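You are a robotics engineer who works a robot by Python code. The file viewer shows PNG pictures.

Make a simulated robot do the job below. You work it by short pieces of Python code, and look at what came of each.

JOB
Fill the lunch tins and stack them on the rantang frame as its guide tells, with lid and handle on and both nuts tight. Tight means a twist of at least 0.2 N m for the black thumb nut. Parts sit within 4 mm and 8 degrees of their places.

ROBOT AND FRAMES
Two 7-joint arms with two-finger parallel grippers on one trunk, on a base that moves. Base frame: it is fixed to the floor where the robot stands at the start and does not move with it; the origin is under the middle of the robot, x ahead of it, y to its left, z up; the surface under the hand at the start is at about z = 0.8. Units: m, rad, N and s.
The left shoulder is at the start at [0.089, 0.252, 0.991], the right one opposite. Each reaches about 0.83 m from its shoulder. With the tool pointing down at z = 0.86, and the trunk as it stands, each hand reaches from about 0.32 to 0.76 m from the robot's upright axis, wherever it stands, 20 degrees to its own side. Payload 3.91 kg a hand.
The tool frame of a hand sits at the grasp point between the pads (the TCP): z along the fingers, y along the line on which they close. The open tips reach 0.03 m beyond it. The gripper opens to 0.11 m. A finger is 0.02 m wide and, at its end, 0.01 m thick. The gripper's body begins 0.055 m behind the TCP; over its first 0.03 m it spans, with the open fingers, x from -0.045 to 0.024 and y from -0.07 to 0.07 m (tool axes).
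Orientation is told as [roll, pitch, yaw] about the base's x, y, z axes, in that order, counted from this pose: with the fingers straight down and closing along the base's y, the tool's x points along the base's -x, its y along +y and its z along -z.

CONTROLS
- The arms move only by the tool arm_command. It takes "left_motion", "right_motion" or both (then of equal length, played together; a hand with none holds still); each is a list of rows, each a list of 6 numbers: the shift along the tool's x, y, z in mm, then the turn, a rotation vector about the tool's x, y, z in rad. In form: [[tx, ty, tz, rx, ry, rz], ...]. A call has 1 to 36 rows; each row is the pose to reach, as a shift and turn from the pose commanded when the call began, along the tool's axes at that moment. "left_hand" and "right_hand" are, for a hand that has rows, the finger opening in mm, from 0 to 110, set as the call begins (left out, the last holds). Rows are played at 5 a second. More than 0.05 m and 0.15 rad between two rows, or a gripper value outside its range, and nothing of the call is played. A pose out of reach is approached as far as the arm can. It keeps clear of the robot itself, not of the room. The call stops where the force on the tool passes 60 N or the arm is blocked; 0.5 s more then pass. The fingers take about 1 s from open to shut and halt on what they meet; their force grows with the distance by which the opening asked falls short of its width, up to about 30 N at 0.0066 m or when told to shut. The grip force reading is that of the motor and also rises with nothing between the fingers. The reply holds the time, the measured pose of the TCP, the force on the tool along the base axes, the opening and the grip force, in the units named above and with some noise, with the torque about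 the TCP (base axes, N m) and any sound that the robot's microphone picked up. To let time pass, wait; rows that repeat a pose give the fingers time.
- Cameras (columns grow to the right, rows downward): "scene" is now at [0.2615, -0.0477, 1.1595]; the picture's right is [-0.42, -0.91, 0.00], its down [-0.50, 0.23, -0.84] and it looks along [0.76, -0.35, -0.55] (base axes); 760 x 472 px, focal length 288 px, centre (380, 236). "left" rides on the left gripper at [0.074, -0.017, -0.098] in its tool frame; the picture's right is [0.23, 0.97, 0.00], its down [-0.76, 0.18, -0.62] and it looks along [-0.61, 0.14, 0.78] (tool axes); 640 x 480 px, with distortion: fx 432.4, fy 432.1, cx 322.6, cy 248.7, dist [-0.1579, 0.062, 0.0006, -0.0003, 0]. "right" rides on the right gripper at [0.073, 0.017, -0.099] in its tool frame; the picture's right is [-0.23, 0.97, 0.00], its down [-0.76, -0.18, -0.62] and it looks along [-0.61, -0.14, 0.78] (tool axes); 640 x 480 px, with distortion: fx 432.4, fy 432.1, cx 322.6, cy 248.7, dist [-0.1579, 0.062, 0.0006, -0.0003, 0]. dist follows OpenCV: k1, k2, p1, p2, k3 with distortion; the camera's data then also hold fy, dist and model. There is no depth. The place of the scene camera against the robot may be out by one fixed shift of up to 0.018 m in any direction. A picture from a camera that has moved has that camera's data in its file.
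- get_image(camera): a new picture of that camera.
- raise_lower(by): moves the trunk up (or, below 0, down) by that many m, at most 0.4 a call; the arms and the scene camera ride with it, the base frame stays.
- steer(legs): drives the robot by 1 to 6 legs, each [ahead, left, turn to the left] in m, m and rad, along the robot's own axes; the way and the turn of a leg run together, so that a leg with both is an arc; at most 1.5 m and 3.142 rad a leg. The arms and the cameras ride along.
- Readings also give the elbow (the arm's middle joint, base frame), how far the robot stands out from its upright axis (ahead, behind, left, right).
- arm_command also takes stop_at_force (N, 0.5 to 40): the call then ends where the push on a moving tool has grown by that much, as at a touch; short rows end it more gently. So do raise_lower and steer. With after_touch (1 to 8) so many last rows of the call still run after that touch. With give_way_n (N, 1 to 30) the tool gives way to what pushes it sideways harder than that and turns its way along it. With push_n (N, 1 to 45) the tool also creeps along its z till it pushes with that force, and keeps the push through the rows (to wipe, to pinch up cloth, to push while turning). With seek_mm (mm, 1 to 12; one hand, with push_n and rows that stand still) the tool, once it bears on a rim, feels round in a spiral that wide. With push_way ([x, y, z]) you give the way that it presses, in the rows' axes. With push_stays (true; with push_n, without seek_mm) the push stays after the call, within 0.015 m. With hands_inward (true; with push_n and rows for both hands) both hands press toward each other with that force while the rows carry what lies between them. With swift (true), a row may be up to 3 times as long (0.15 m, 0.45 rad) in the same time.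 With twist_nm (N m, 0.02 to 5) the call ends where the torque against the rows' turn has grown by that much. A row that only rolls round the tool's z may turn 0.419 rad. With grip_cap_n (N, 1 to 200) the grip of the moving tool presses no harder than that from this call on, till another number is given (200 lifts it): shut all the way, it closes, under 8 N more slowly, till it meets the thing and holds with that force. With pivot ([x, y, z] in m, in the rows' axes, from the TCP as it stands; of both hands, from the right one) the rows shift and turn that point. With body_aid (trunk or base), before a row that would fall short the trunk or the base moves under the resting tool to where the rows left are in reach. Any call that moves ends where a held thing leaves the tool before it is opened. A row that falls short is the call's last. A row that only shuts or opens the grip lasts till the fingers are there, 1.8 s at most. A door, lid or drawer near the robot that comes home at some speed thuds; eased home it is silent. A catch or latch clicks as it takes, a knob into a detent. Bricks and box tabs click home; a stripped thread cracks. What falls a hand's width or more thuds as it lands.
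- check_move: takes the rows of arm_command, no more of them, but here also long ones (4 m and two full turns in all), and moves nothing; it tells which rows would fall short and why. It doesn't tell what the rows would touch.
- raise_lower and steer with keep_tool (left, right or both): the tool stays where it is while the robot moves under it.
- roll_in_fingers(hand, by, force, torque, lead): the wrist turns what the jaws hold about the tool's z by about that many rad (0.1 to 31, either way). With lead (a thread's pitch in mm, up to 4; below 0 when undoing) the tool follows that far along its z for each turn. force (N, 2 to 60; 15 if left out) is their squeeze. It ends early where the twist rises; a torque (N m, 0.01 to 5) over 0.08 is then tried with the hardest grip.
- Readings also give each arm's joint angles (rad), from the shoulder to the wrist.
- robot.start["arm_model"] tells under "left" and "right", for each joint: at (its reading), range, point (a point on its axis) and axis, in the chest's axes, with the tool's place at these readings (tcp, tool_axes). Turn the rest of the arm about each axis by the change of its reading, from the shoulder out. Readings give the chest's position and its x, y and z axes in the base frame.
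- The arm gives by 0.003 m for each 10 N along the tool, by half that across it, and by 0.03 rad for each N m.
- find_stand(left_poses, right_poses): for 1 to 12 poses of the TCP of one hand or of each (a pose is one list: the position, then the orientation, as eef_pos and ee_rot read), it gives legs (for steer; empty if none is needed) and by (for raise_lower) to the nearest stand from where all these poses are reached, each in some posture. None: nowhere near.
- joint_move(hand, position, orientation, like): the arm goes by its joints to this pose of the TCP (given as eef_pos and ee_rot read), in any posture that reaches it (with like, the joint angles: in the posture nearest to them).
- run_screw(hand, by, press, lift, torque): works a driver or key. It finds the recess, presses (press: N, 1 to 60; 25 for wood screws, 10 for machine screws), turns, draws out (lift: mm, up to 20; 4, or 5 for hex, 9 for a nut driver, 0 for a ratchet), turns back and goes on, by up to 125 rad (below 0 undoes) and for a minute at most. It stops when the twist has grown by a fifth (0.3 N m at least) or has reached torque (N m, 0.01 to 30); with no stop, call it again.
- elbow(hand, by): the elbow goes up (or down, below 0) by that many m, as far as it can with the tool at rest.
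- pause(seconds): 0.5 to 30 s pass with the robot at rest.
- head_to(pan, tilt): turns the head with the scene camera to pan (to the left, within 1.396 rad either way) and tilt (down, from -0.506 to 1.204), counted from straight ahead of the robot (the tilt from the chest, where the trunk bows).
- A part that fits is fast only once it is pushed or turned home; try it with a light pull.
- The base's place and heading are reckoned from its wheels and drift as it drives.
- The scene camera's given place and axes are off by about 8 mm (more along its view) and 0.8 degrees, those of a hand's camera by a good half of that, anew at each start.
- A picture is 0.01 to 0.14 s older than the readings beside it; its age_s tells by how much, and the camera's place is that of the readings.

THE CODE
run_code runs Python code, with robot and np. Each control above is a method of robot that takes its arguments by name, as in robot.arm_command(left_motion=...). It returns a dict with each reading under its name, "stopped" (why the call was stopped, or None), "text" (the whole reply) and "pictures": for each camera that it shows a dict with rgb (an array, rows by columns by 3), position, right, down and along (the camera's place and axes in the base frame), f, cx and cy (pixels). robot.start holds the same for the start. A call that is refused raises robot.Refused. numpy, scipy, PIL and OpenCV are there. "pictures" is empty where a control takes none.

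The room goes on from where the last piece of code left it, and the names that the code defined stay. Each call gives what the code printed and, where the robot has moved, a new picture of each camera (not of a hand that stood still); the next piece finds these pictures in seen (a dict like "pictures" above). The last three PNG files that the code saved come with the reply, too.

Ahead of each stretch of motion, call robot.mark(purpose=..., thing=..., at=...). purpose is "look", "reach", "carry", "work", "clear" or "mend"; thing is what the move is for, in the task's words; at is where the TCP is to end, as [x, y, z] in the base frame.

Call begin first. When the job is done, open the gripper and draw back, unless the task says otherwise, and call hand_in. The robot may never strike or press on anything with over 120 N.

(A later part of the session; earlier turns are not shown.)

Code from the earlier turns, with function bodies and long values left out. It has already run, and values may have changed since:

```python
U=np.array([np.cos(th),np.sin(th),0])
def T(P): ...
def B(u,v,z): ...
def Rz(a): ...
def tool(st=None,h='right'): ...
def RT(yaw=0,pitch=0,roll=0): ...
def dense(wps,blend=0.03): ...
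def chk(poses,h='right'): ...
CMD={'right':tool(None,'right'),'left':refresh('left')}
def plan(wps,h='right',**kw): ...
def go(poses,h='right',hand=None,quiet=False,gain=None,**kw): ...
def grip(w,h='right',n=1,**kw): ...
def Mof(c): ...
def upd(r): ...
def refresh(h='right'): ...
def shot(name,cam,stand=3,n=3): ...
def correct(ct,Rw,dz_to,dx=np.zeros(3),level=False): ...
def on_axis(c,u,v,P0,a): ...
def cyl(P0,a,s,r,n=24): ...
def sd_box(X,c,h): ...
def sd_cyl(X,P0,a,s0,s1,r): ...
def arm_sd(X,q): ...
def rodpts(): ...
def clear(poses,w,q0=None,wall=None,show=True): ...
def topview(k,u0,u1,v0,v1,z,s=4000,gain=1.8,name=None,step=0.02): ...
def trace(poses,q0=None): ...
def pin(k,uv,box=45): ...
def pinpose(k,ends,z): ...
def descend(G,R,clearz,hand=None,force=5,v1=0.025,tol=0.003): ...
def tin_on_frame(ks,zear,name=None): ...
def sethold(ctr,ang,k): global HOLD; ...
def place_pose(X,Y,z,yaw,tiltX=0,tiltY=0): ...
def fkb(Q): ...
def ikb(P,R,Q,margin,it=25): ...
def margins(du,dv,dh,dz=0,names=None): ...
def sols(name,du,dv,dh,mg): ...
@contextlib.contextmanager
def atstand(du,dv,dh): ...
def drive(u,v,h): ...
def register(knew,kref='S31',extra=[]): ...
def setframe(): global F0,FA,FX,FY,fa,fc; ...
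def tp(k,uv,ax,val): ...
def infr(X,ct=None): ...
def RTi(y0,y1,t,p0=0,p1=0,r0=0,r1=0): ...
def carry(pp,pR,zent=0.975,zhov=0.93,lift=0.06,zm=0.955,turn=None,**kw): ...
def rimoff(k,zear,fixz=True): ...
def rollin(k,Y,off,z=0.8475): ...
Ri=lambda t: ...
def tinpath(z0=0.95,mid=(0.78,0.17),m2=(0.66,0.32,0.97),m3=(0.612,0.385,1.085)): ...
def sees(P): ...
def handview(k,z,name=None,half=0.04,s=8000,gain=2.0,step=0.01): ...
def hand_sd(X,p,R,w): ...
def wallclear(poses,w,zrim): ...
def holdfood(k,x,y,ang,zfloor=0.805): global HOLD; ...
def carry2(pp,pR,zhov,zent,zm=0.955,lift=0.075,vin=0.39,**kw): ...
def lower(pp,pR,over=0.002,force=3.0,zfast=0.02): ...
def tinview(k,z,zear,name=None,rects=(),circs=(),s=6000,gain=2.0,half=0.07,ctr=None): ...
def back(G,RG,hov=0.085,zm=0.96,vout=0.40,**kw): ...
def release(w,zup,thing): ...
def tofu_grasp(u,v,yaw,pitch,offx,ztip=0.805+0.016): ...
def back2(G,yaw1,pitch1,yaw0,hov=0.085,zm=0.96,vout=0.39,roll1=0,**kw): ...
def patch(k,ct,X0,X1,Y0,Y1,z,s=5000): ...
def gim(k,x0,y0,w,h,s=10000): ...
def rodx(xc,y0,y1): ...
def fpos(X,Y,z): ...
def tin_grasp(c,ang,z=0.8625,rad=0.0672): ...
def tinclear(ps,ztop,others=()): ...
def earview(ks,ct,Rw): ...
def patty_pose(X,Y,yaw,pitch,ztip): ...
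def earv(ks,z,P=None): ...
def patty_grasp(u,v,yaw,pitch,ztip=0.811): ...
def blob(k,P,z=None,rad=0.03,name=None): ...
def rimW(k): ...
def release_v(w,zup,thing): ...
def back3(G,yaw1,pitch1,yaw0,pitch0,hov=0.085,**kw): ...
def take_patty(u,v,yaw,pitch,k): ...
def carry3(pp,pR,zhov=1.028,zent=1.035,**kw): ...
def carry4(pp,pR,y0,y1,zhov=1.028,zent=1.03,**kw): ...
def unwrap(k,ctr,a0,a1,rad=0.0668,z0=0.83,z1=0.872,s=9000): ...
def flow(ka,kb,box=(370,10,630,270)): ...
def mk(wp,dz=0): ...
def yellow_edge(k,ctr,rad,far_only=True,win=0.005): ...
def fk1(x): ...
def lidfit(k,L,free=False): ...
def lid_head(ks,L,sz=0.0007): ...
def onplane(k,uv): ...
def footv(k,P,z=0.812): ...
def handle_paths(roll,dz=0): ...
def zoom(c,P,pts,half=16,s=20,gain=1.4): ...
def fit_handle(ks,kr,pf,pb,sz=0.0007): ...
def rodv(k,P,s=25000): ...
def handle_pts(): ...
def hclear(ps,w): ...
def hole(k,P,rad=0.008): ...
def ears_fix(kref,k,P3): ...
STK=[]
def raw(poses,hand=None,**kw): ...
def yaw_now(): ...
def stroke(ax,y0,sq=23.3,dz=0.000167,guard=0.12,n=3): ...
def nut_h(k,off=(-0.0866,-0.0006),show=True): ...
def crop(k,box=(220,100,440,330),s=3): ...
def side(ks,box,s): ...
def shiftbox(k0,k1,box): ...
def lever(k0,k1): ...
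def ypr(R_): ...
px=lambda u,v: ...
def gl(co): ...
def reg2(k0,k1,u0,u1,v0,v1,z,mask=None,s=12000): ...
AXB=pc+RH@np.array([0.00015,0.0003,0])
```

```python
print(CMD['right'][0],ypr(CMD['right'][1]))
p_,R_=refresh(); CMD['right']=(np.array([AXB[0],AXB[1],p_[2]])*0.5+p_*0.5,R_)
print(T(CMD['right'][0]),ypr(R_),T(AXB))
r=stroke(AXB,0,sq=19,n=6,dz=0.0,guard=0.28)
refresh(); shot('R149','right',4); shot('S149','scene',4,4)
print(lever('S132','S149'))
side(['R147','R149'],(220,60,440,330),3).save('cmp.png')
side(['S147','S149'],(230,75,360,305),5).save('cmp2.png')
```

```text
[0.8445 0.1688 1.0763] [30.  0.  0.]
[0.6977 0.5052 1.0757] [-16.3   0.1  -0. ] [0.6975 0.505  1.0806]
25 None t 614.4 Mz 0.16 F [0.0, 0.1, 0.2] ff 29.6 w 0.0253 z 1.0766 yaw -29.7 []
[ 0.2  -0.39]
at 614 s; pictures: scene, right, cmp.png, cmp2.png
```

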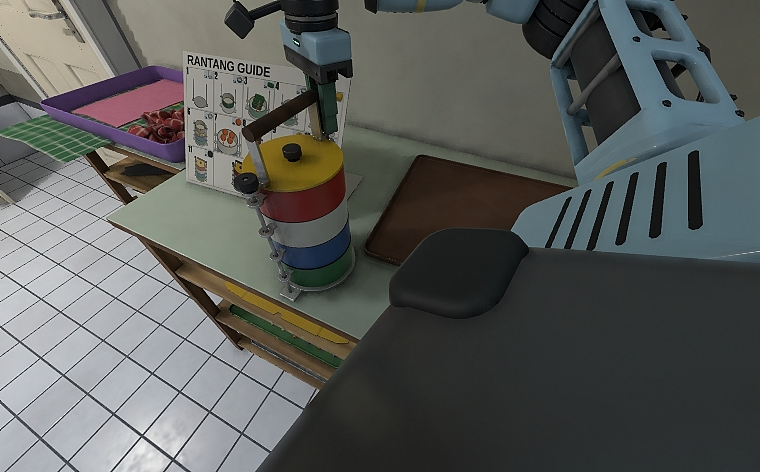

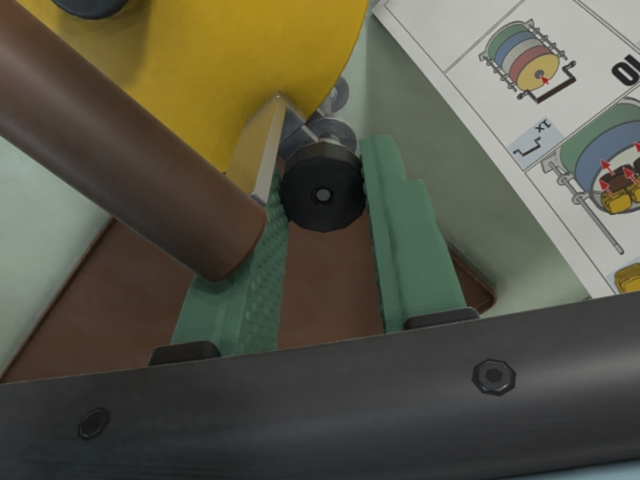

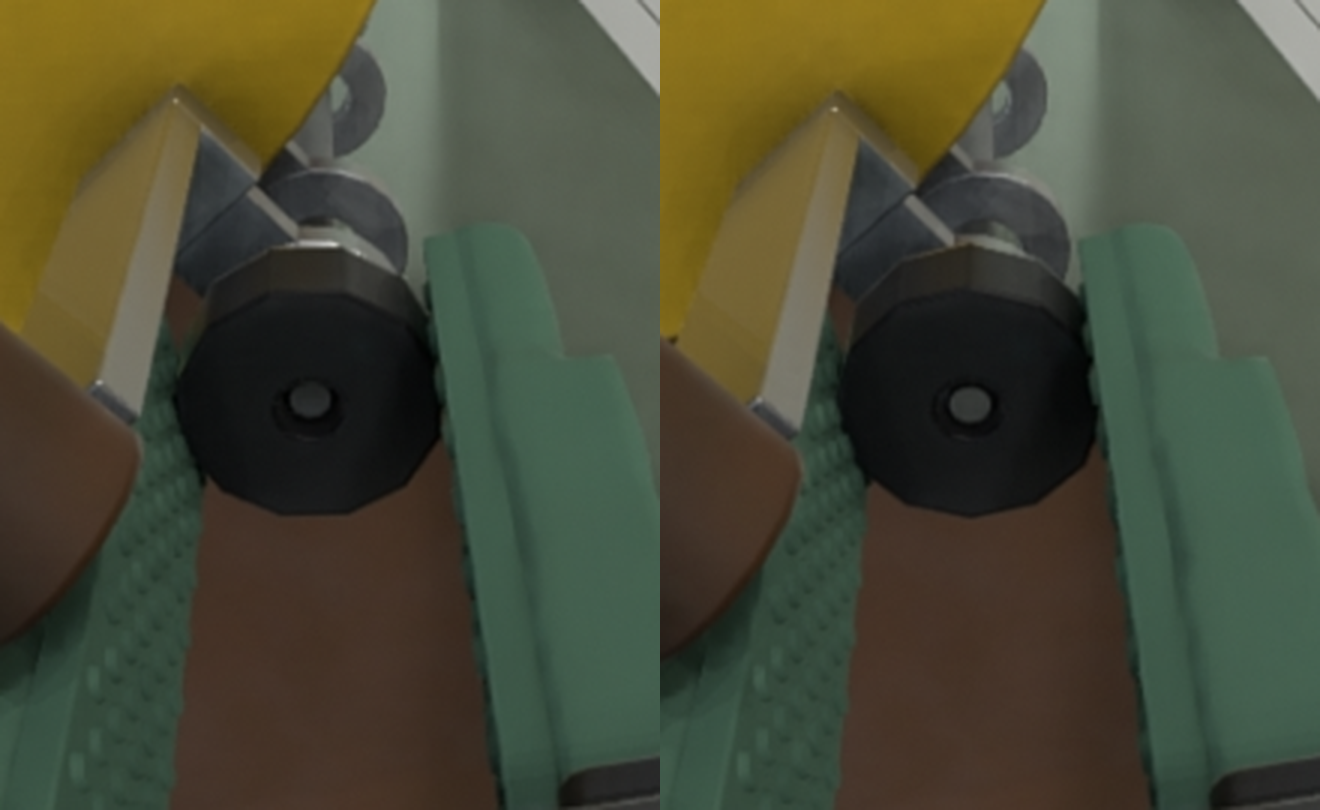

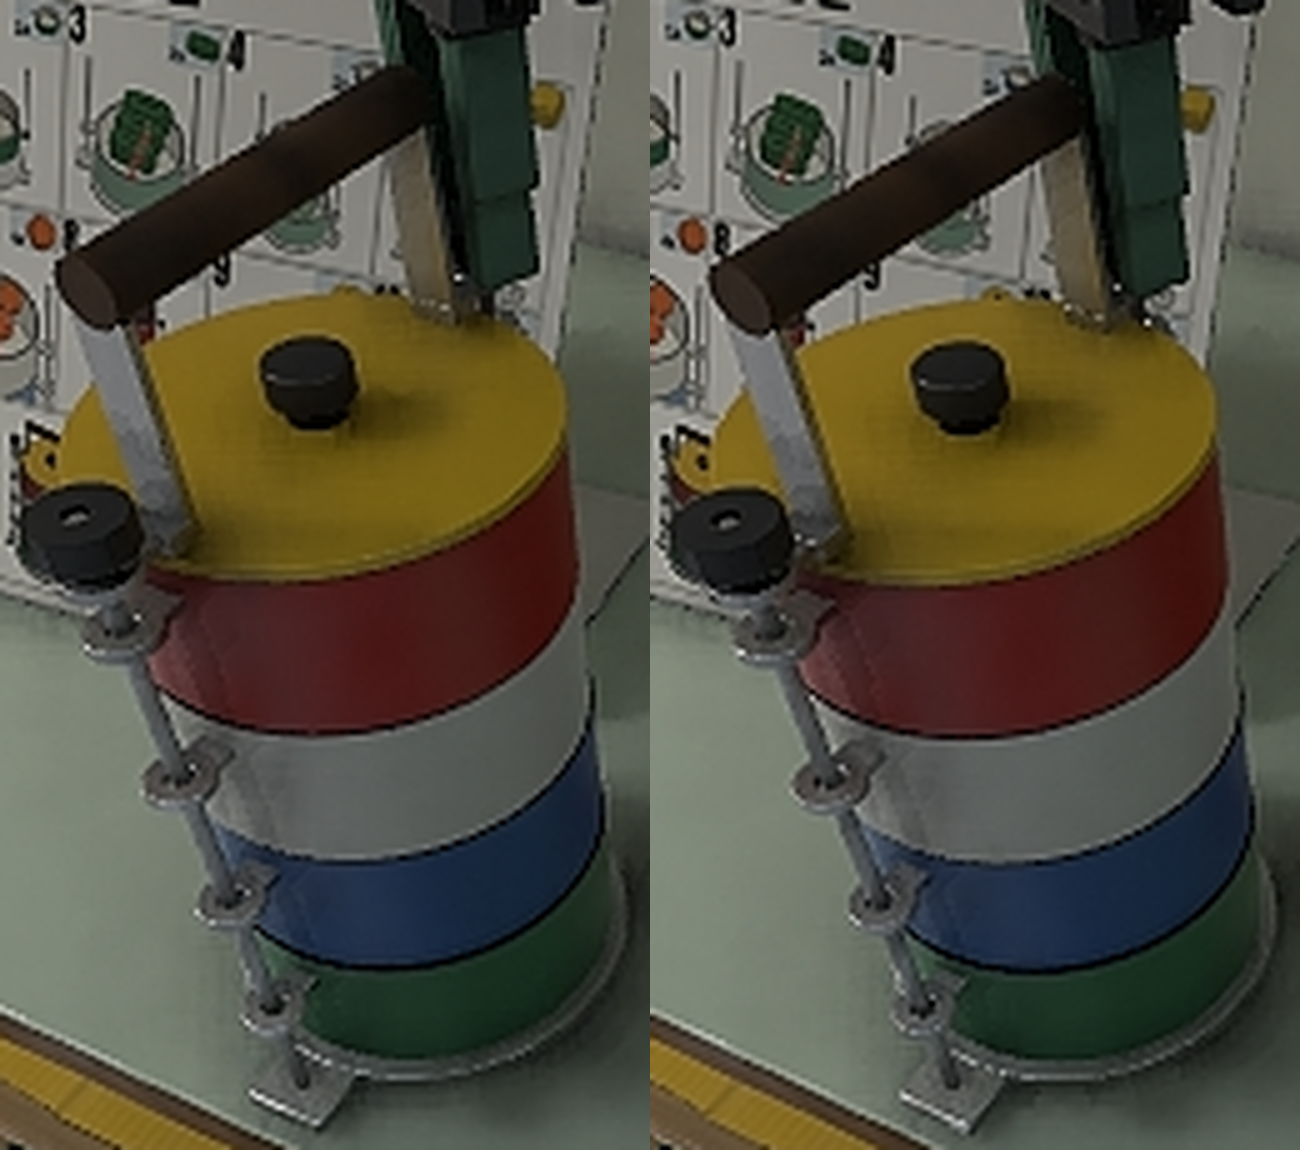

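```python
for i in range(3):
    r=stroke(AXB,0,sq=19,n=6,dz=0.0001,guard=0.28)
    if r['stopped'] or r['right_ft_torque'][2]>0.26: print(r['text']); break
refresh(); shot('R150','right',4); shot('S150','scene',4,4)
side(['R149','R150'],(220,60,440,330),3).save('cmp.png')
side(['S147','S150'],(230,75,360,305),5).save('cmp2.png')
```

```text
26 stopped in row 7 (right hand): the torque grew by the amount asked; the commanded pose is now the measured one t 619.4 Mz -0.12 F [-1.0, 0.8, 0.6] ff 29.5 w 0.0252 z 1.077 yaw -18.6 []
time: 619.4
left_eef_pos: [0.4631, 0.4778, 1.1968]
left_ee_rot: [0.001, 0.001, 0.961]
left_force: [-0.6, -1.2, -0.1]
left_ft_torque: [0.0, 0.04, 0.0]
left_grip_width: 0.1101
left_finger_force: 0.1
left_joint angles: [2.527, 0.293, -1.415, 1.183, 1.887, -1.983, 0.993]
left_elbow: [0.1854, 0.4604, 1.2565]
right_eef_pos: [0.845, 0.1699, 1.077]
right_ee_rot: [-0.002, -0.002, -0.754]
right_force: [-1.0, 0.8, 0.6]
right_ft_torque: [-0.03, -0.08, -0.12]
right_grip_width: 0.0252
right_finger_force: 29.5
right_joint angles: [-0.431, 2.107, 1.175, 1.639, 1.892, -1.71, 2.278]
right_elbow: [0.8016, -0.1351, 1.2143]
right joints allow a turn about the tool's z of: [0.698, -5.236]
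trunk travel left (down, up): [-0.374, 0.14]
robot x, y, heading: [0.238, -0.0226, 0.96]
stands out: [0.589, 0.3, 0.393, 0.598]
chest position: [0.2688, 0.0209, 1.1196]
chest axes: [[0.5012, 0.7163, -0.4856], [-0.8193, 0.5733, 0.0], [0.2784, 0.3979, 0.8742]]
head pan, tilt: [-0.932, 0.822]
stops so far: 1, the hardest at 64 N
stopped in row 7 (right hand): the torque grew by the amount asked; the commanded pose is now the measured one
at 619 s; pictures: scene, right, cmp.png, cmp2.png
```

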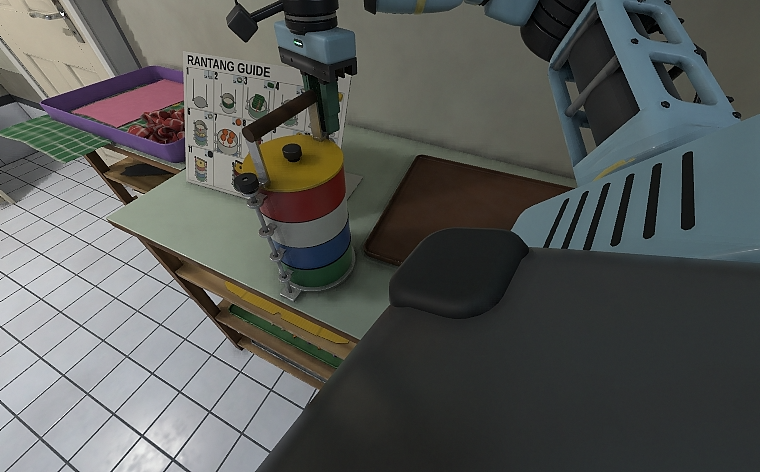

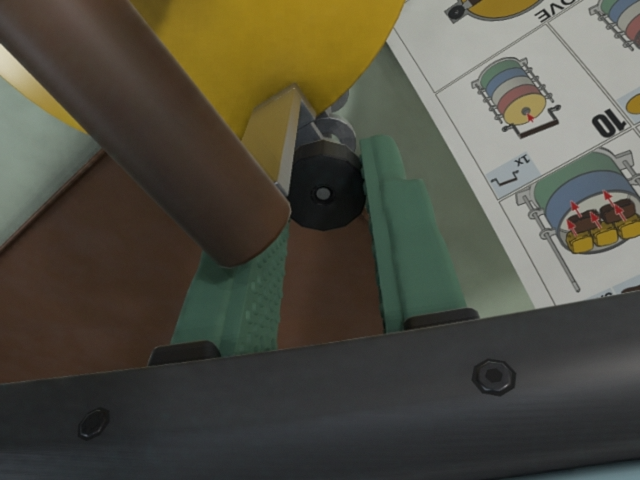

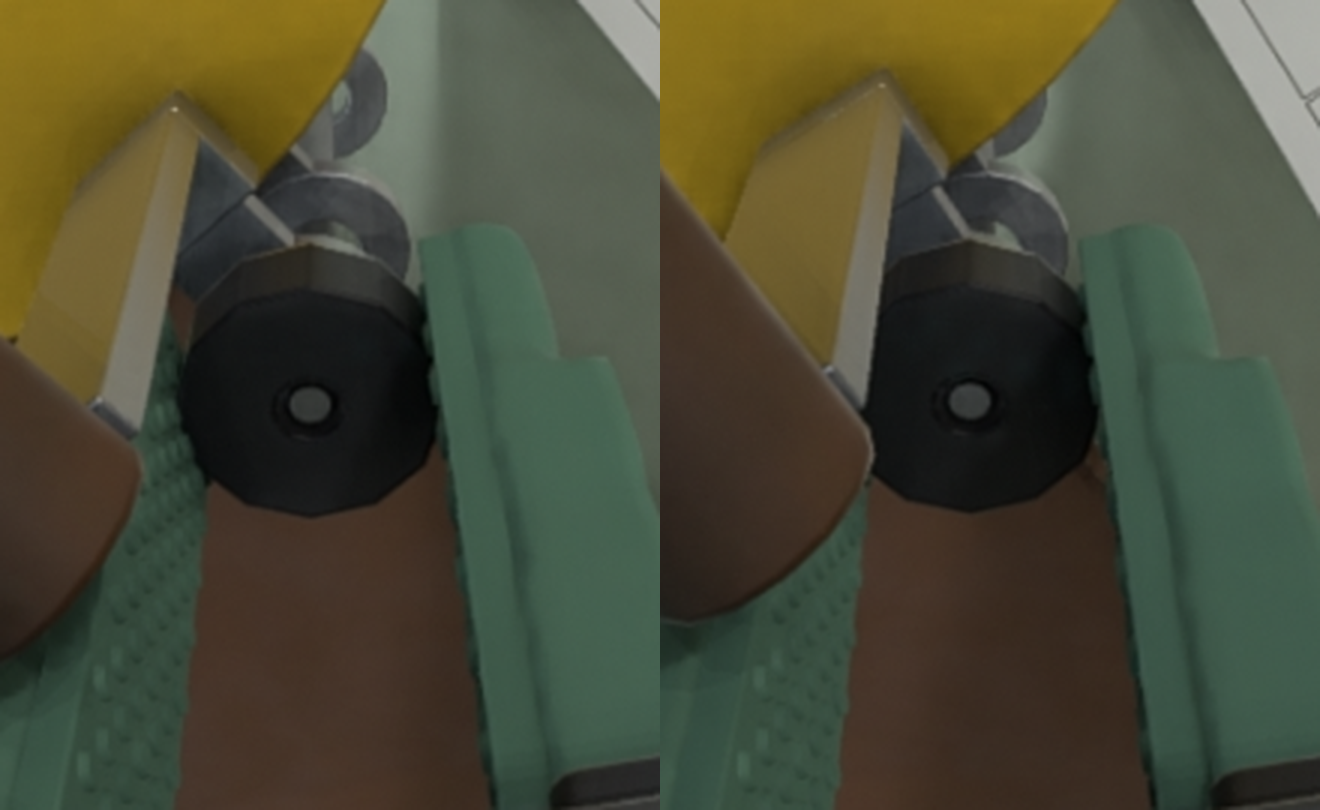

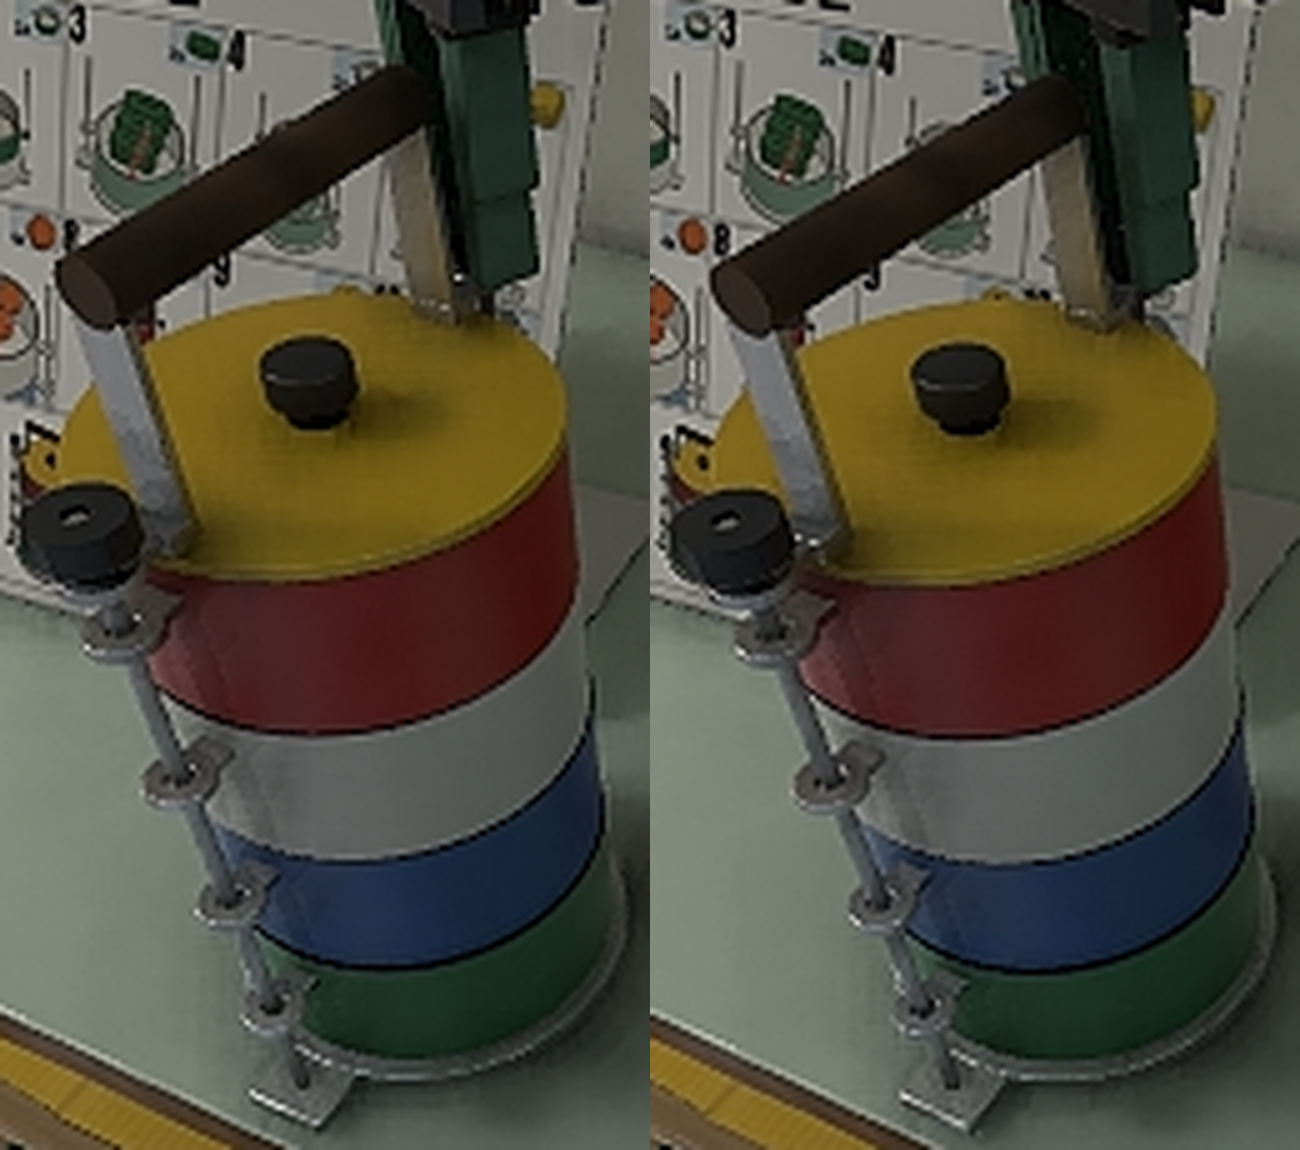

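```python
p_,R_=refresh(); CMD['right']=(p_,R_); y_=yaw_now(); print(T(p_),y_)
ps=[(p_,RT(y_+(-31-y_)*i/6)) for i in range(1,7)]; ps+=[ps[-1]]*3
r=raw(ps,twist_nm=0.55)
print(r['text'])
refresh(); print(yaw_now())
```

```text
[0.6978 0.5058 1.0771] -18.632022461569928
time: 622.0
left_eef_pos: [0.4635, 0.4778, 1.1967]
left_ee_rot: [0.001, 0.001, 0.961]
left_force: [0.3, 0.5, -0.1]
left_mean force: [0.02, 0.26, 0.22]
left_ft_torque: [0.0, -0.02, 0.03]
left_grip_width: 0.1101
left_finger_force: 0.0
left_joint angles: [2.527, 0.293, -1.415, 1.183, 1.887, -1.983, 0.993]
left_elbow: [0.1854, 0.4604, 1.2565]
right_eef_pos: [0.8449, 0.1699, 1.077]
right_ee_rot: [-0.002, -0.004, -0.965]
right_force: [1.2, 0.3, 1.3]
right_mean force: [3.0, 0.75, 0.48]
right_ft_torque: [0.02, -0.22, 0.22]
right_grip_width: 0.0252
right_finger_force: 29.2
right_joint angles: [-0.41, 2.112, 1.147, 1.642, 1.899, -1.7, 2.485]
right_elbow: [0.801, -0.1342, 1.2201]
right joints allow a turn about the tool's z of: [0.524, -5.411]
trunk travel left (down, up): [-0.374, 0.14]
robot x, y, heading: [0.2381, -0.0226, 0.96]
stands out: [0.589, 0.3, 0.393, 0.598]
chest position: [0.2692, 0.0209, 1.1196]
chest axes: [[0.501, 0.7162, -0.4858], [-0.8193, 0.5733, 0.0002], [0.2787, 0.3979, 0.8741]]
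head pan, tilt: [-0.932, 0.822]
stops so far: 1, the hardest at 64 N
-30.62666003717395
at 622 s; pictures: scene, right
```

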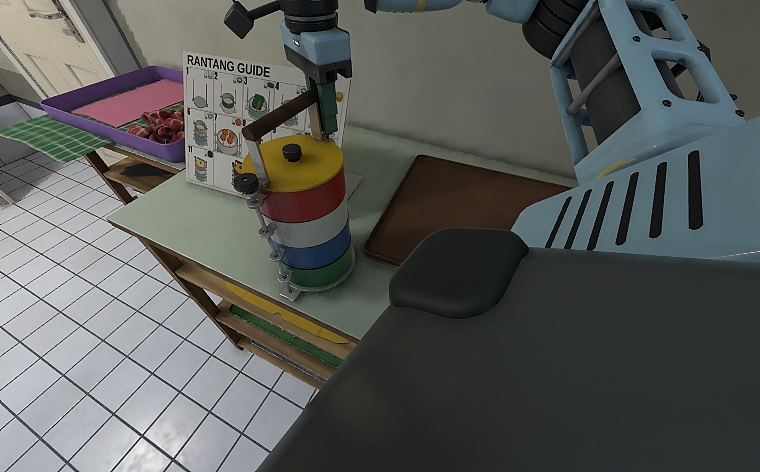

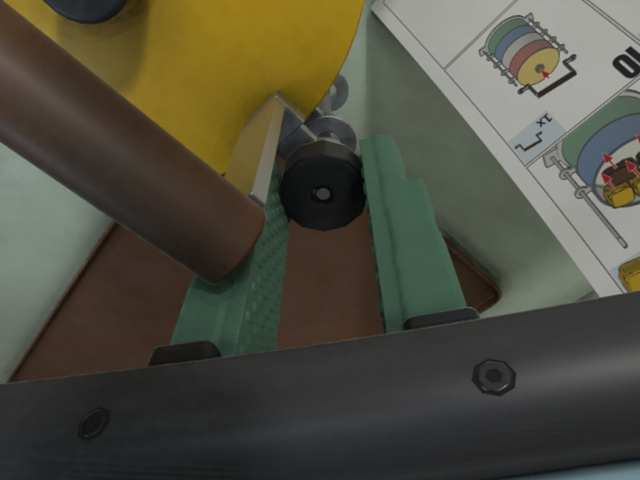

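```python
def twist_now(n=4):
    out=[]
    for i in range(n):
        r_=upd(robot.pause(seconds=0.5)); out.append(r_['right_ft_torque'][2])
    return out
print(list(robot.get_image(camera='right').keys()))
r=stroke(AXB,0,sq=19,n=8,dz=0.0002,guard=0.42)
print(r['text'].split('\n')[-2:])
if not r['stopped']: print(twist_now(3))
refresh(); shot('R151','right',4); shot('S151','scene',4,4)
side(['R149','R151'],(220,60,440,330),3).save('cmp.png')
side(['S147','S151'],(230,75,360,305),5).save('cmp2.png')
```

```text
['stopped', 'text', 'taken', 'pictures']
27 stopped in row 6 (right hand): the torque grew by the amount asked; the commanded pose is now the measured one t 626.5 Mz -0.12 F [0.8, 0.2, -0.1] ff 29.4 w 0.0253 z 1.0764 yaw -2.4 []
['stops so far: 1, the hardest at 64 N', 'stopped in row 6 (right hand): the torque grew by the amount asked; the commanded pose is now the measured one']
at 627 s; pictures: scene, right, cmp.png, cmp2.png
```

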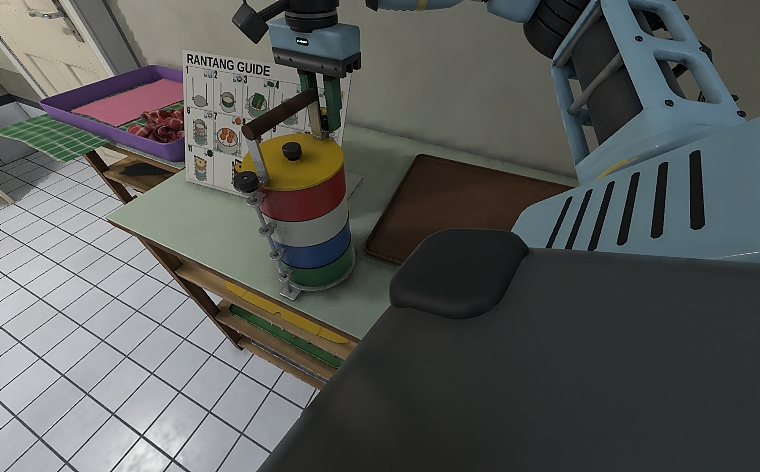

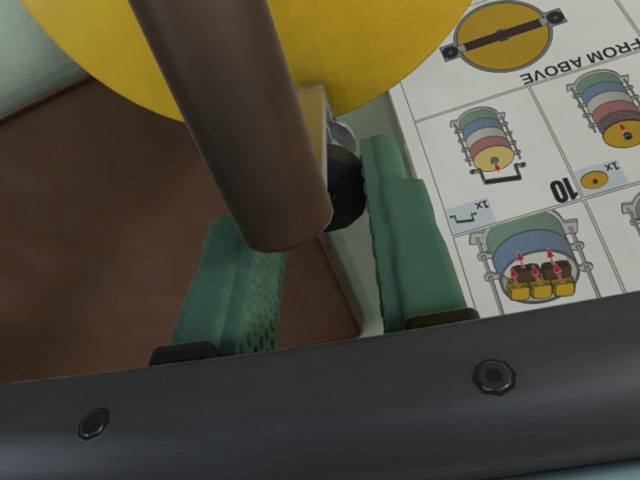

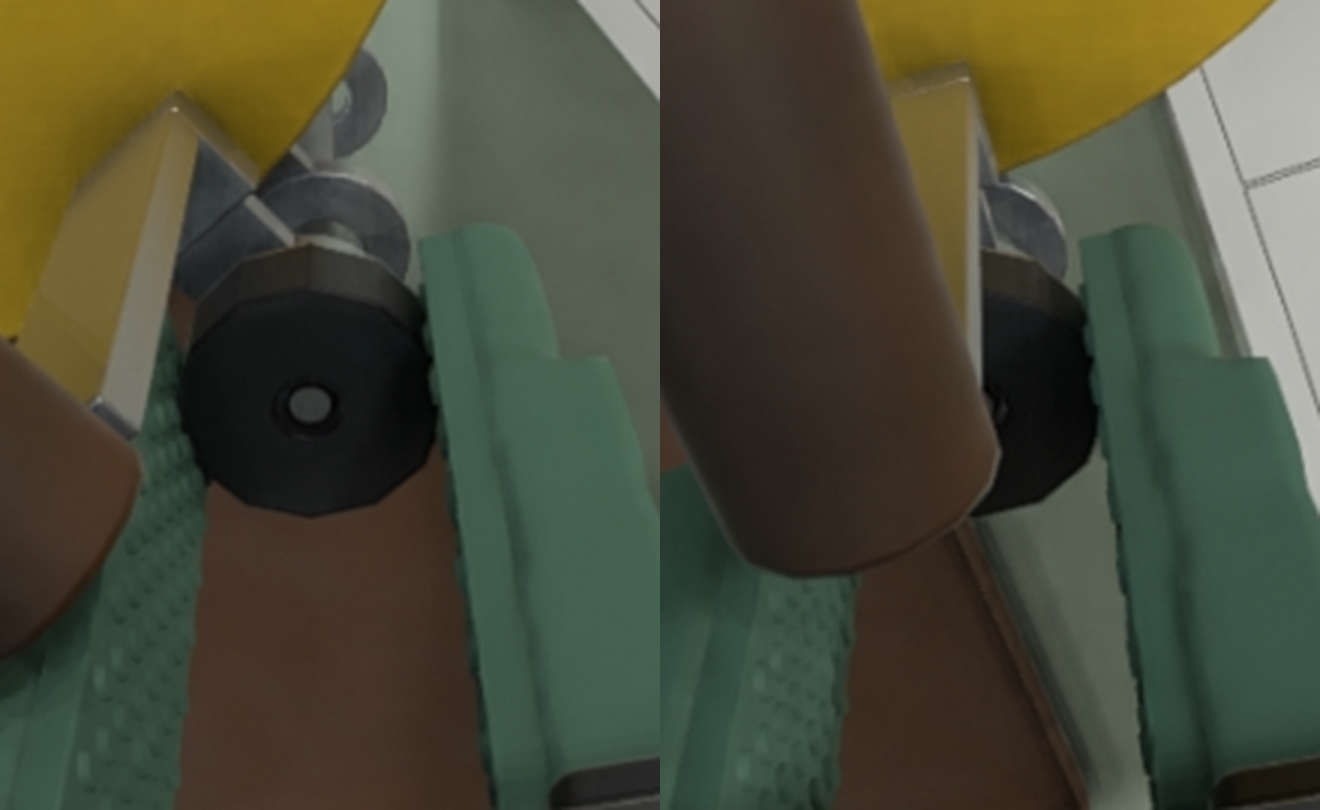

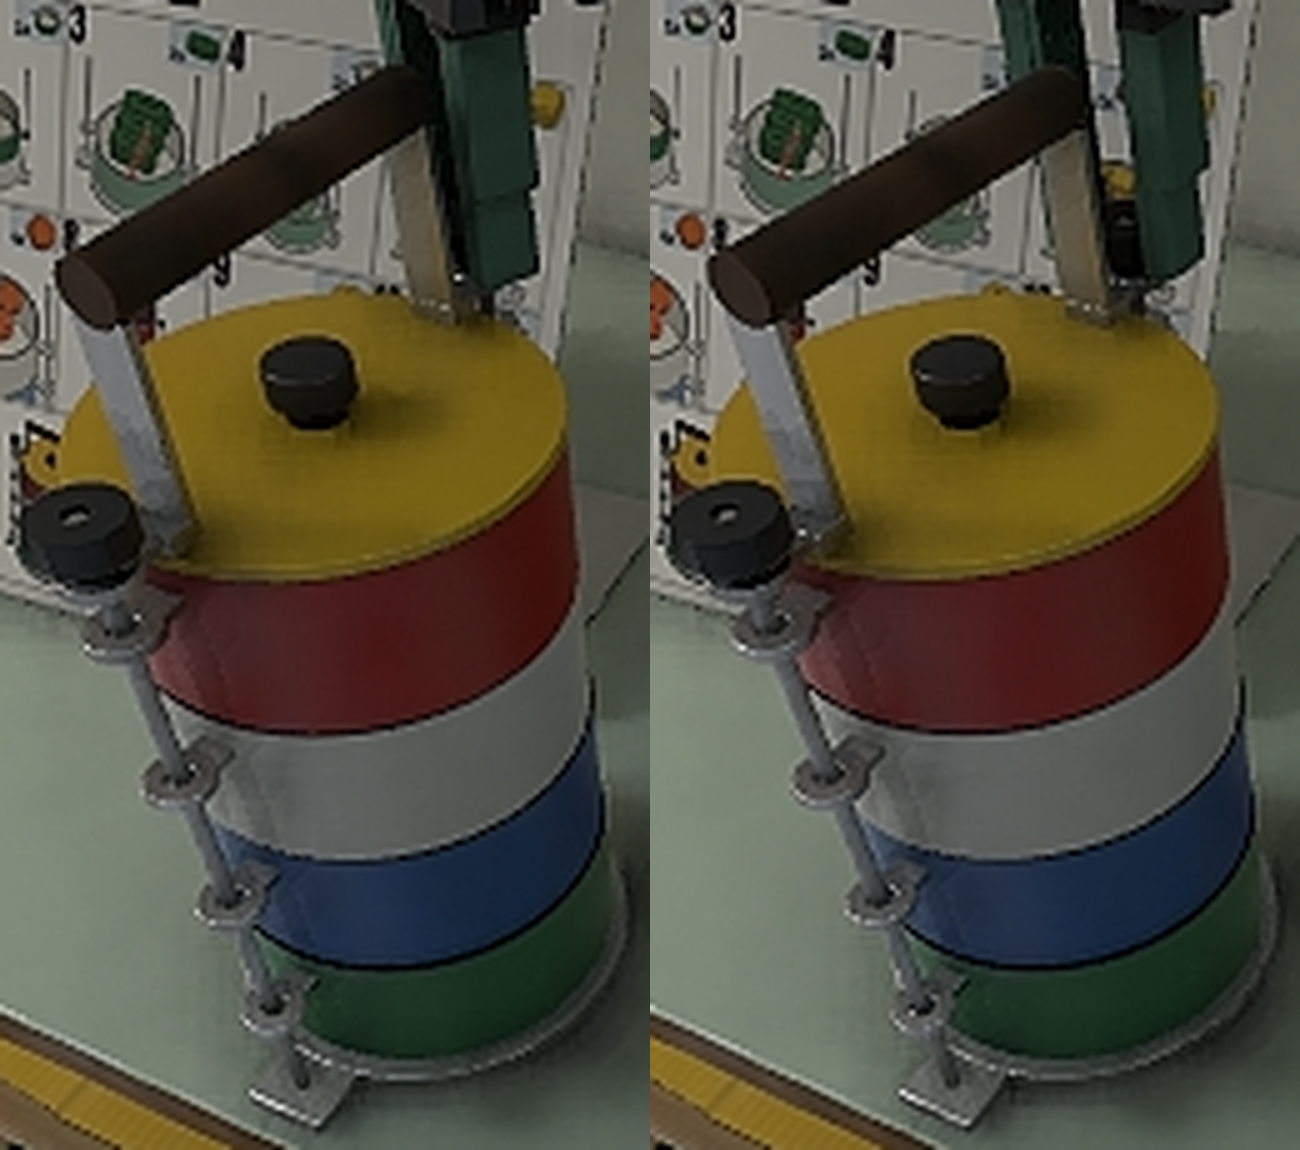

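```python
p_,R_=refresh(); CMD['right']=(p_,R_); y_=yaw_now(); print(T(p_),y_)
ps=[(p_,Rz(np.radians(-6*i/4))@R_) for i in range(1,5)]; ps+=[ps[-1]]*2
r=raw(ps,twist_nm=0.62)
print(r['stopped'],r['right_ft_torque'],r['right_force'],r['right_grip_width'],yaw_now())
print(twist_now(2))
```

```text
[0.6965 0.5046 1.0767] -2.413993072467119
None [-0.03, 0.03, 0.41] [-0.1, 2.5, 0.8] 0.0256 -7.3710449682999375
[0.33, 0.34]
at 630 s; pictures: scene, right
```

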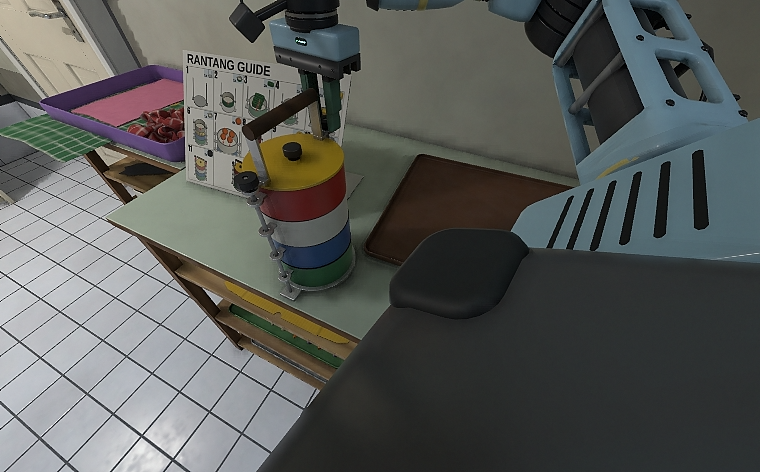

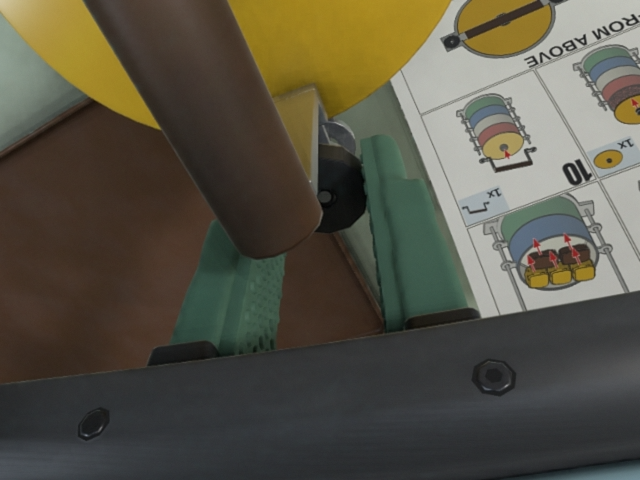

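```python
pc,rc=CMD['right']
NF=B(0.5262,0.5058,1.0762); print(T(np.array([0.689,0.2408,1.0756])))
wps=[(pc+[0,0,0.083],RT(-3)),(NF+[0,0,0.086]+0.0*U,RT(18)),(NF+[0,0,0.028],RT(26))]
ps=plan(wps,v=0.035,blend=0.025)
dP,dR=dense([CMD['right']]+ps,0); ii=range(0,len(dP),max(1,len(dP)//60)); cl=[hclear([(dP[i],dR[i].as_matrix())],0.033) for i in ii]
print({k_:min(c_[k_] for c_ in cl) for k_ in cl[0]}); t=chk(ps); print(len(ps),t); clear(ps,0.033)
if t.startswith('every') and min(c_['finger'] for c_ in cl)>4:
    robot.mark(purpose='clear',thing='second thumb nut',at=[float(x) for x in pc])
    r=grip(33,quiet=True); print(r['stopped'],r['right_grip_width'],r['right_force'],r['right_ft_torque'])
    robot.mark(purpose='reach',thing='first thumb nut',at=[float(x) for x in NF])
    r=go(ps)
    shot('R152','right',4,4); shot('S152','scene',4,4)
    side(['S138','S152'],(230,75,360,305),5).save('cmp2.png')
    topview('R152',0.50,0.56,0.475,0.535,1.0585,s=14000,gain=2.5,name='cmp.png',step=0.01)
```

```text
[0.5262 0.5058 1.0756]
{'body': 20.0, 'finger': 6.9, 'flange': 65.0, 'camera': 58.3, 'bracket': 74.0, 'stated': 20.0}
11 every row is in reach
{'body': 83.4, 'finger': 12.7, 'flange': 128.4, 'camera': 144.9, 'bracket': 151.5, 'stated': 83.4, 'wrist': 183.5, 'neck': 168.1, 'bulb': 157.6} q [-0.42  2.39  1.29  1.8   2.05 -1.64  1.93] elbow [0.73  0.277 1.258] joint margin 0.15 ik err 0.0001
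None 0.0327 [-0.1, 0.7, 0.2] [0.01, -0.01, 0.06]
stopped: None | t 632.9 F [-0.1 -0.   0.5] M [-0.02  0.02 -0.01] w 0.0327 ff 0.1 | q [-0.38, 2.395, 1.236, 1.805, 2.075, -1.611, 1.915] elbow [0.729 0.271 1.27 ]
  T [0.5264 0.504  1.1041] err mm [ 0.2 -1.8 -0.1] deg [ 0.03 -0.15  0.27] rows 11 read-cam [-0.6  0.   0.5] chest z 1.1189
   ['stops so far: 1, the hardest at 64 N']
at 633 s; pictures: scene, right, cmp2.png, cmp.png
```

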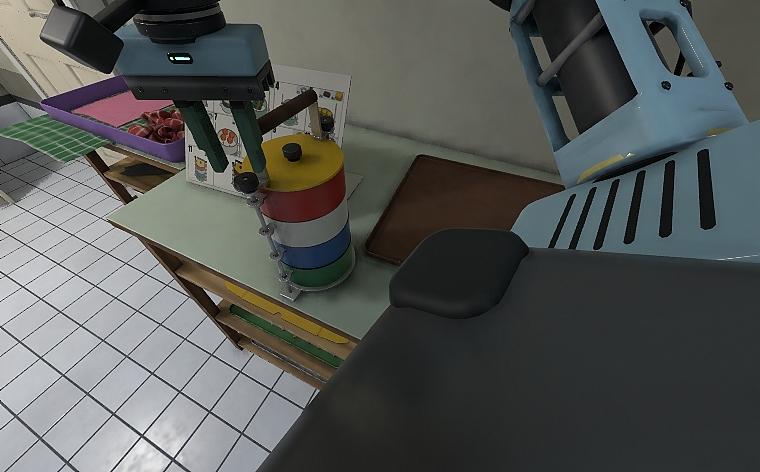

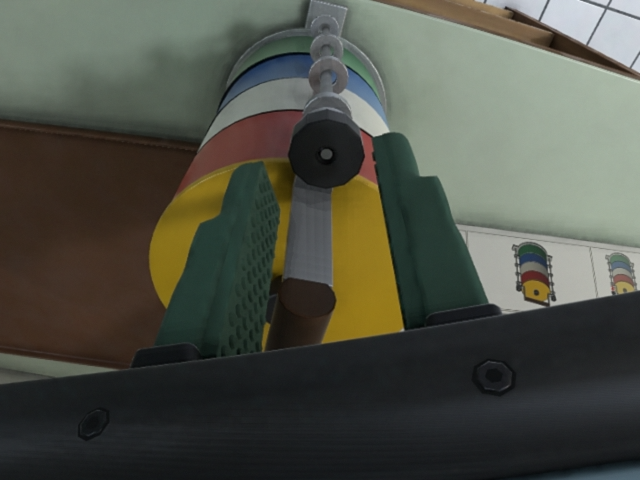

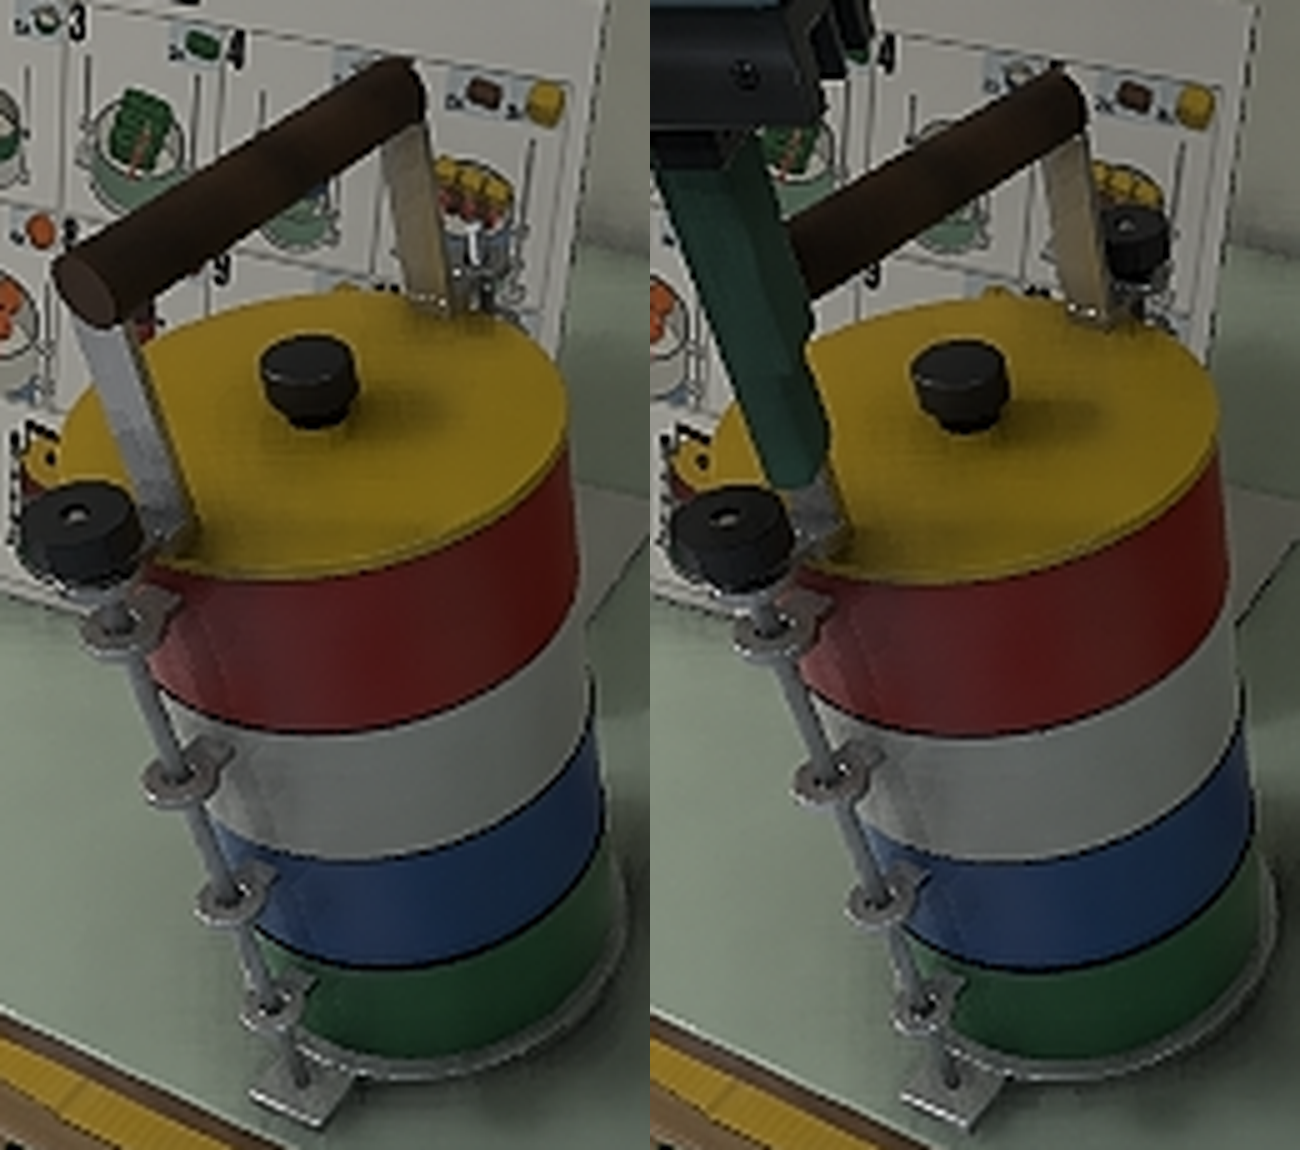

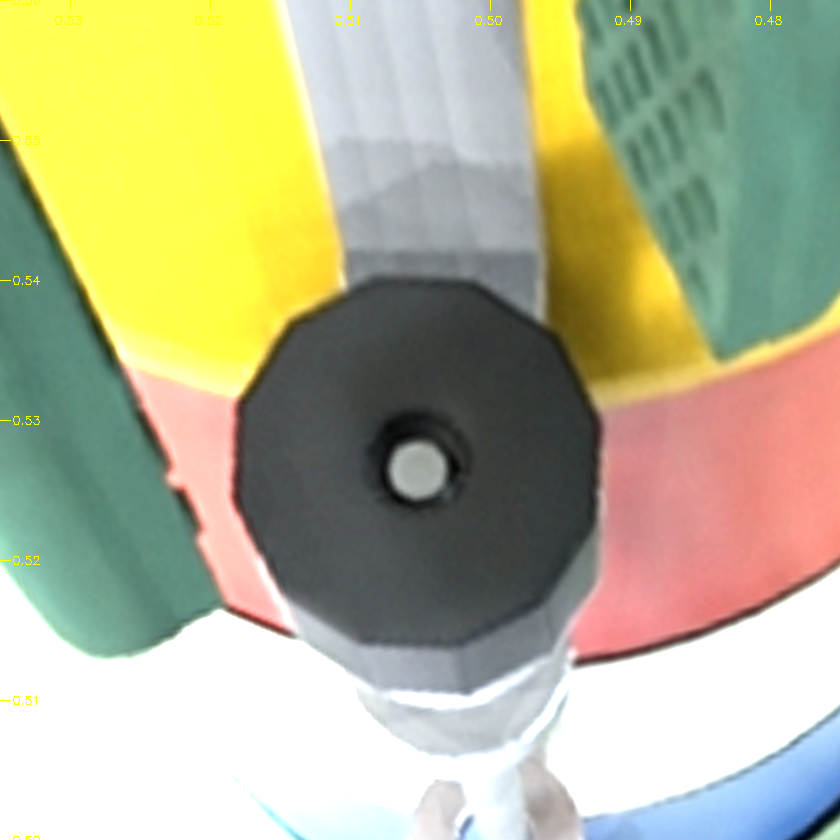

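```python
G=B(0.5267,0.5057,1.0765)
ps=plan([(G+[0,0,0.019],RT(29)),(G,RT(29))],v=0.006,blend=0.004,ease=(0.7,0.6))
r=go(ps,stop_at_force=5)
if not r['stopped']:
    p_,R_=tool(); e_=p_-B(0.5268,0.5051,1.0765); print('off',T(e_))
    AXF=G.copy(); STK.clear()
    robot.mark(purpose='work',thing='first thumb nut',at=[float(x) for x in G])
    if np.linalg.norm(e_[:2])<0.0013:
        r=raw([(G,RT(29))]+[(G,RT(29-60*i/6)) for i in range(1,7)],hand=19,twist_nm=0.36)
        print(r['stopped'],r['right_ft_torque'],r['right_force'],r['right_grip_width'],r['right_finger_force'],yaw_now())
    refresh(); shot('R153','right',4,4); crop('R153',(220,60,440,330),3).save('cmp.png')
```

```text
stopped: None | t 634.5 F [-0.4 -0.7  0.6] M [ 0.02 -0.02 -0.01] w 0.0327 ff 0.2 | q [-0.414, 2.381, 1.21, 1.847, 2.037, -1.557, 1.876] elbow [0.734 0.278 1.256]
  T [0.5263 0.5053 1.0759] err mm [-0.4 -0.4 -0.6] deg [ 0.03 -0.12  0.21] rows 6 read-cam [-0.8 -0.2  0.1] chest z 1.1189
   ['stops so far: 1, the hardest at 64 N']
off [-0.0005  0.0002 -0.0006]
None [0.04, -0.04, 0.26] [1.2, -0.4, -0.7] 0.0252 29.6 -30.403948332559036
at 637 s; pictures: scene, right, cmp.png
```

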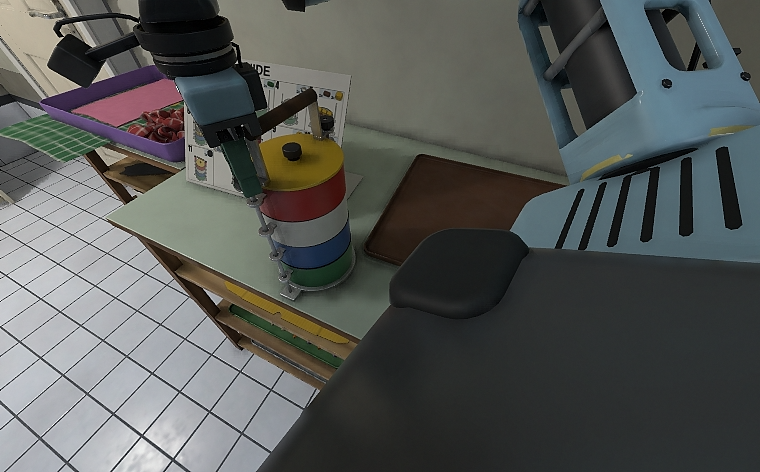

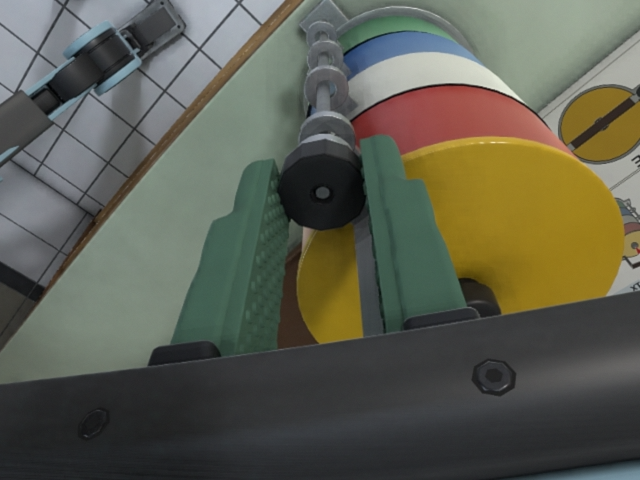

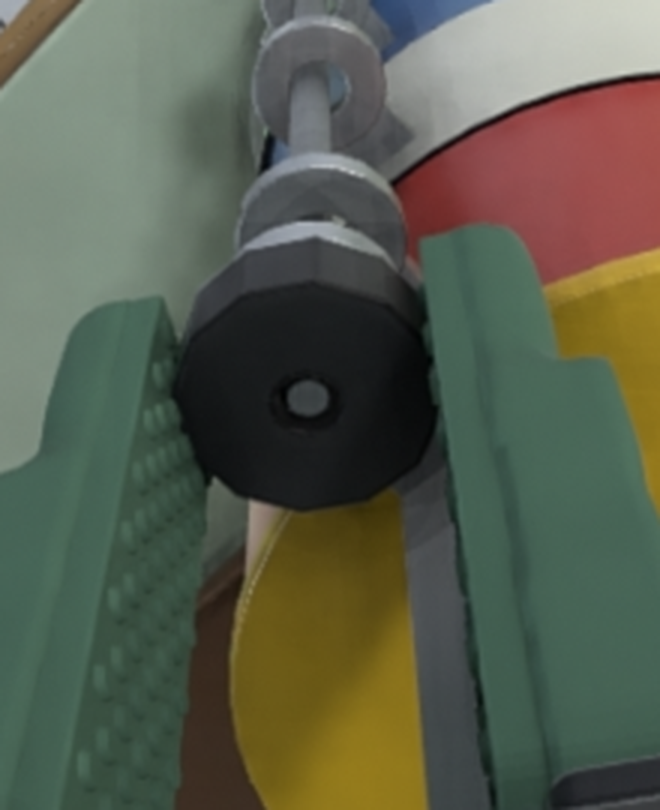

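```python
print(twist_now(3))
```

```text
[0.13, 0.11, 0.06]
at 639 s; pictures: scene
```

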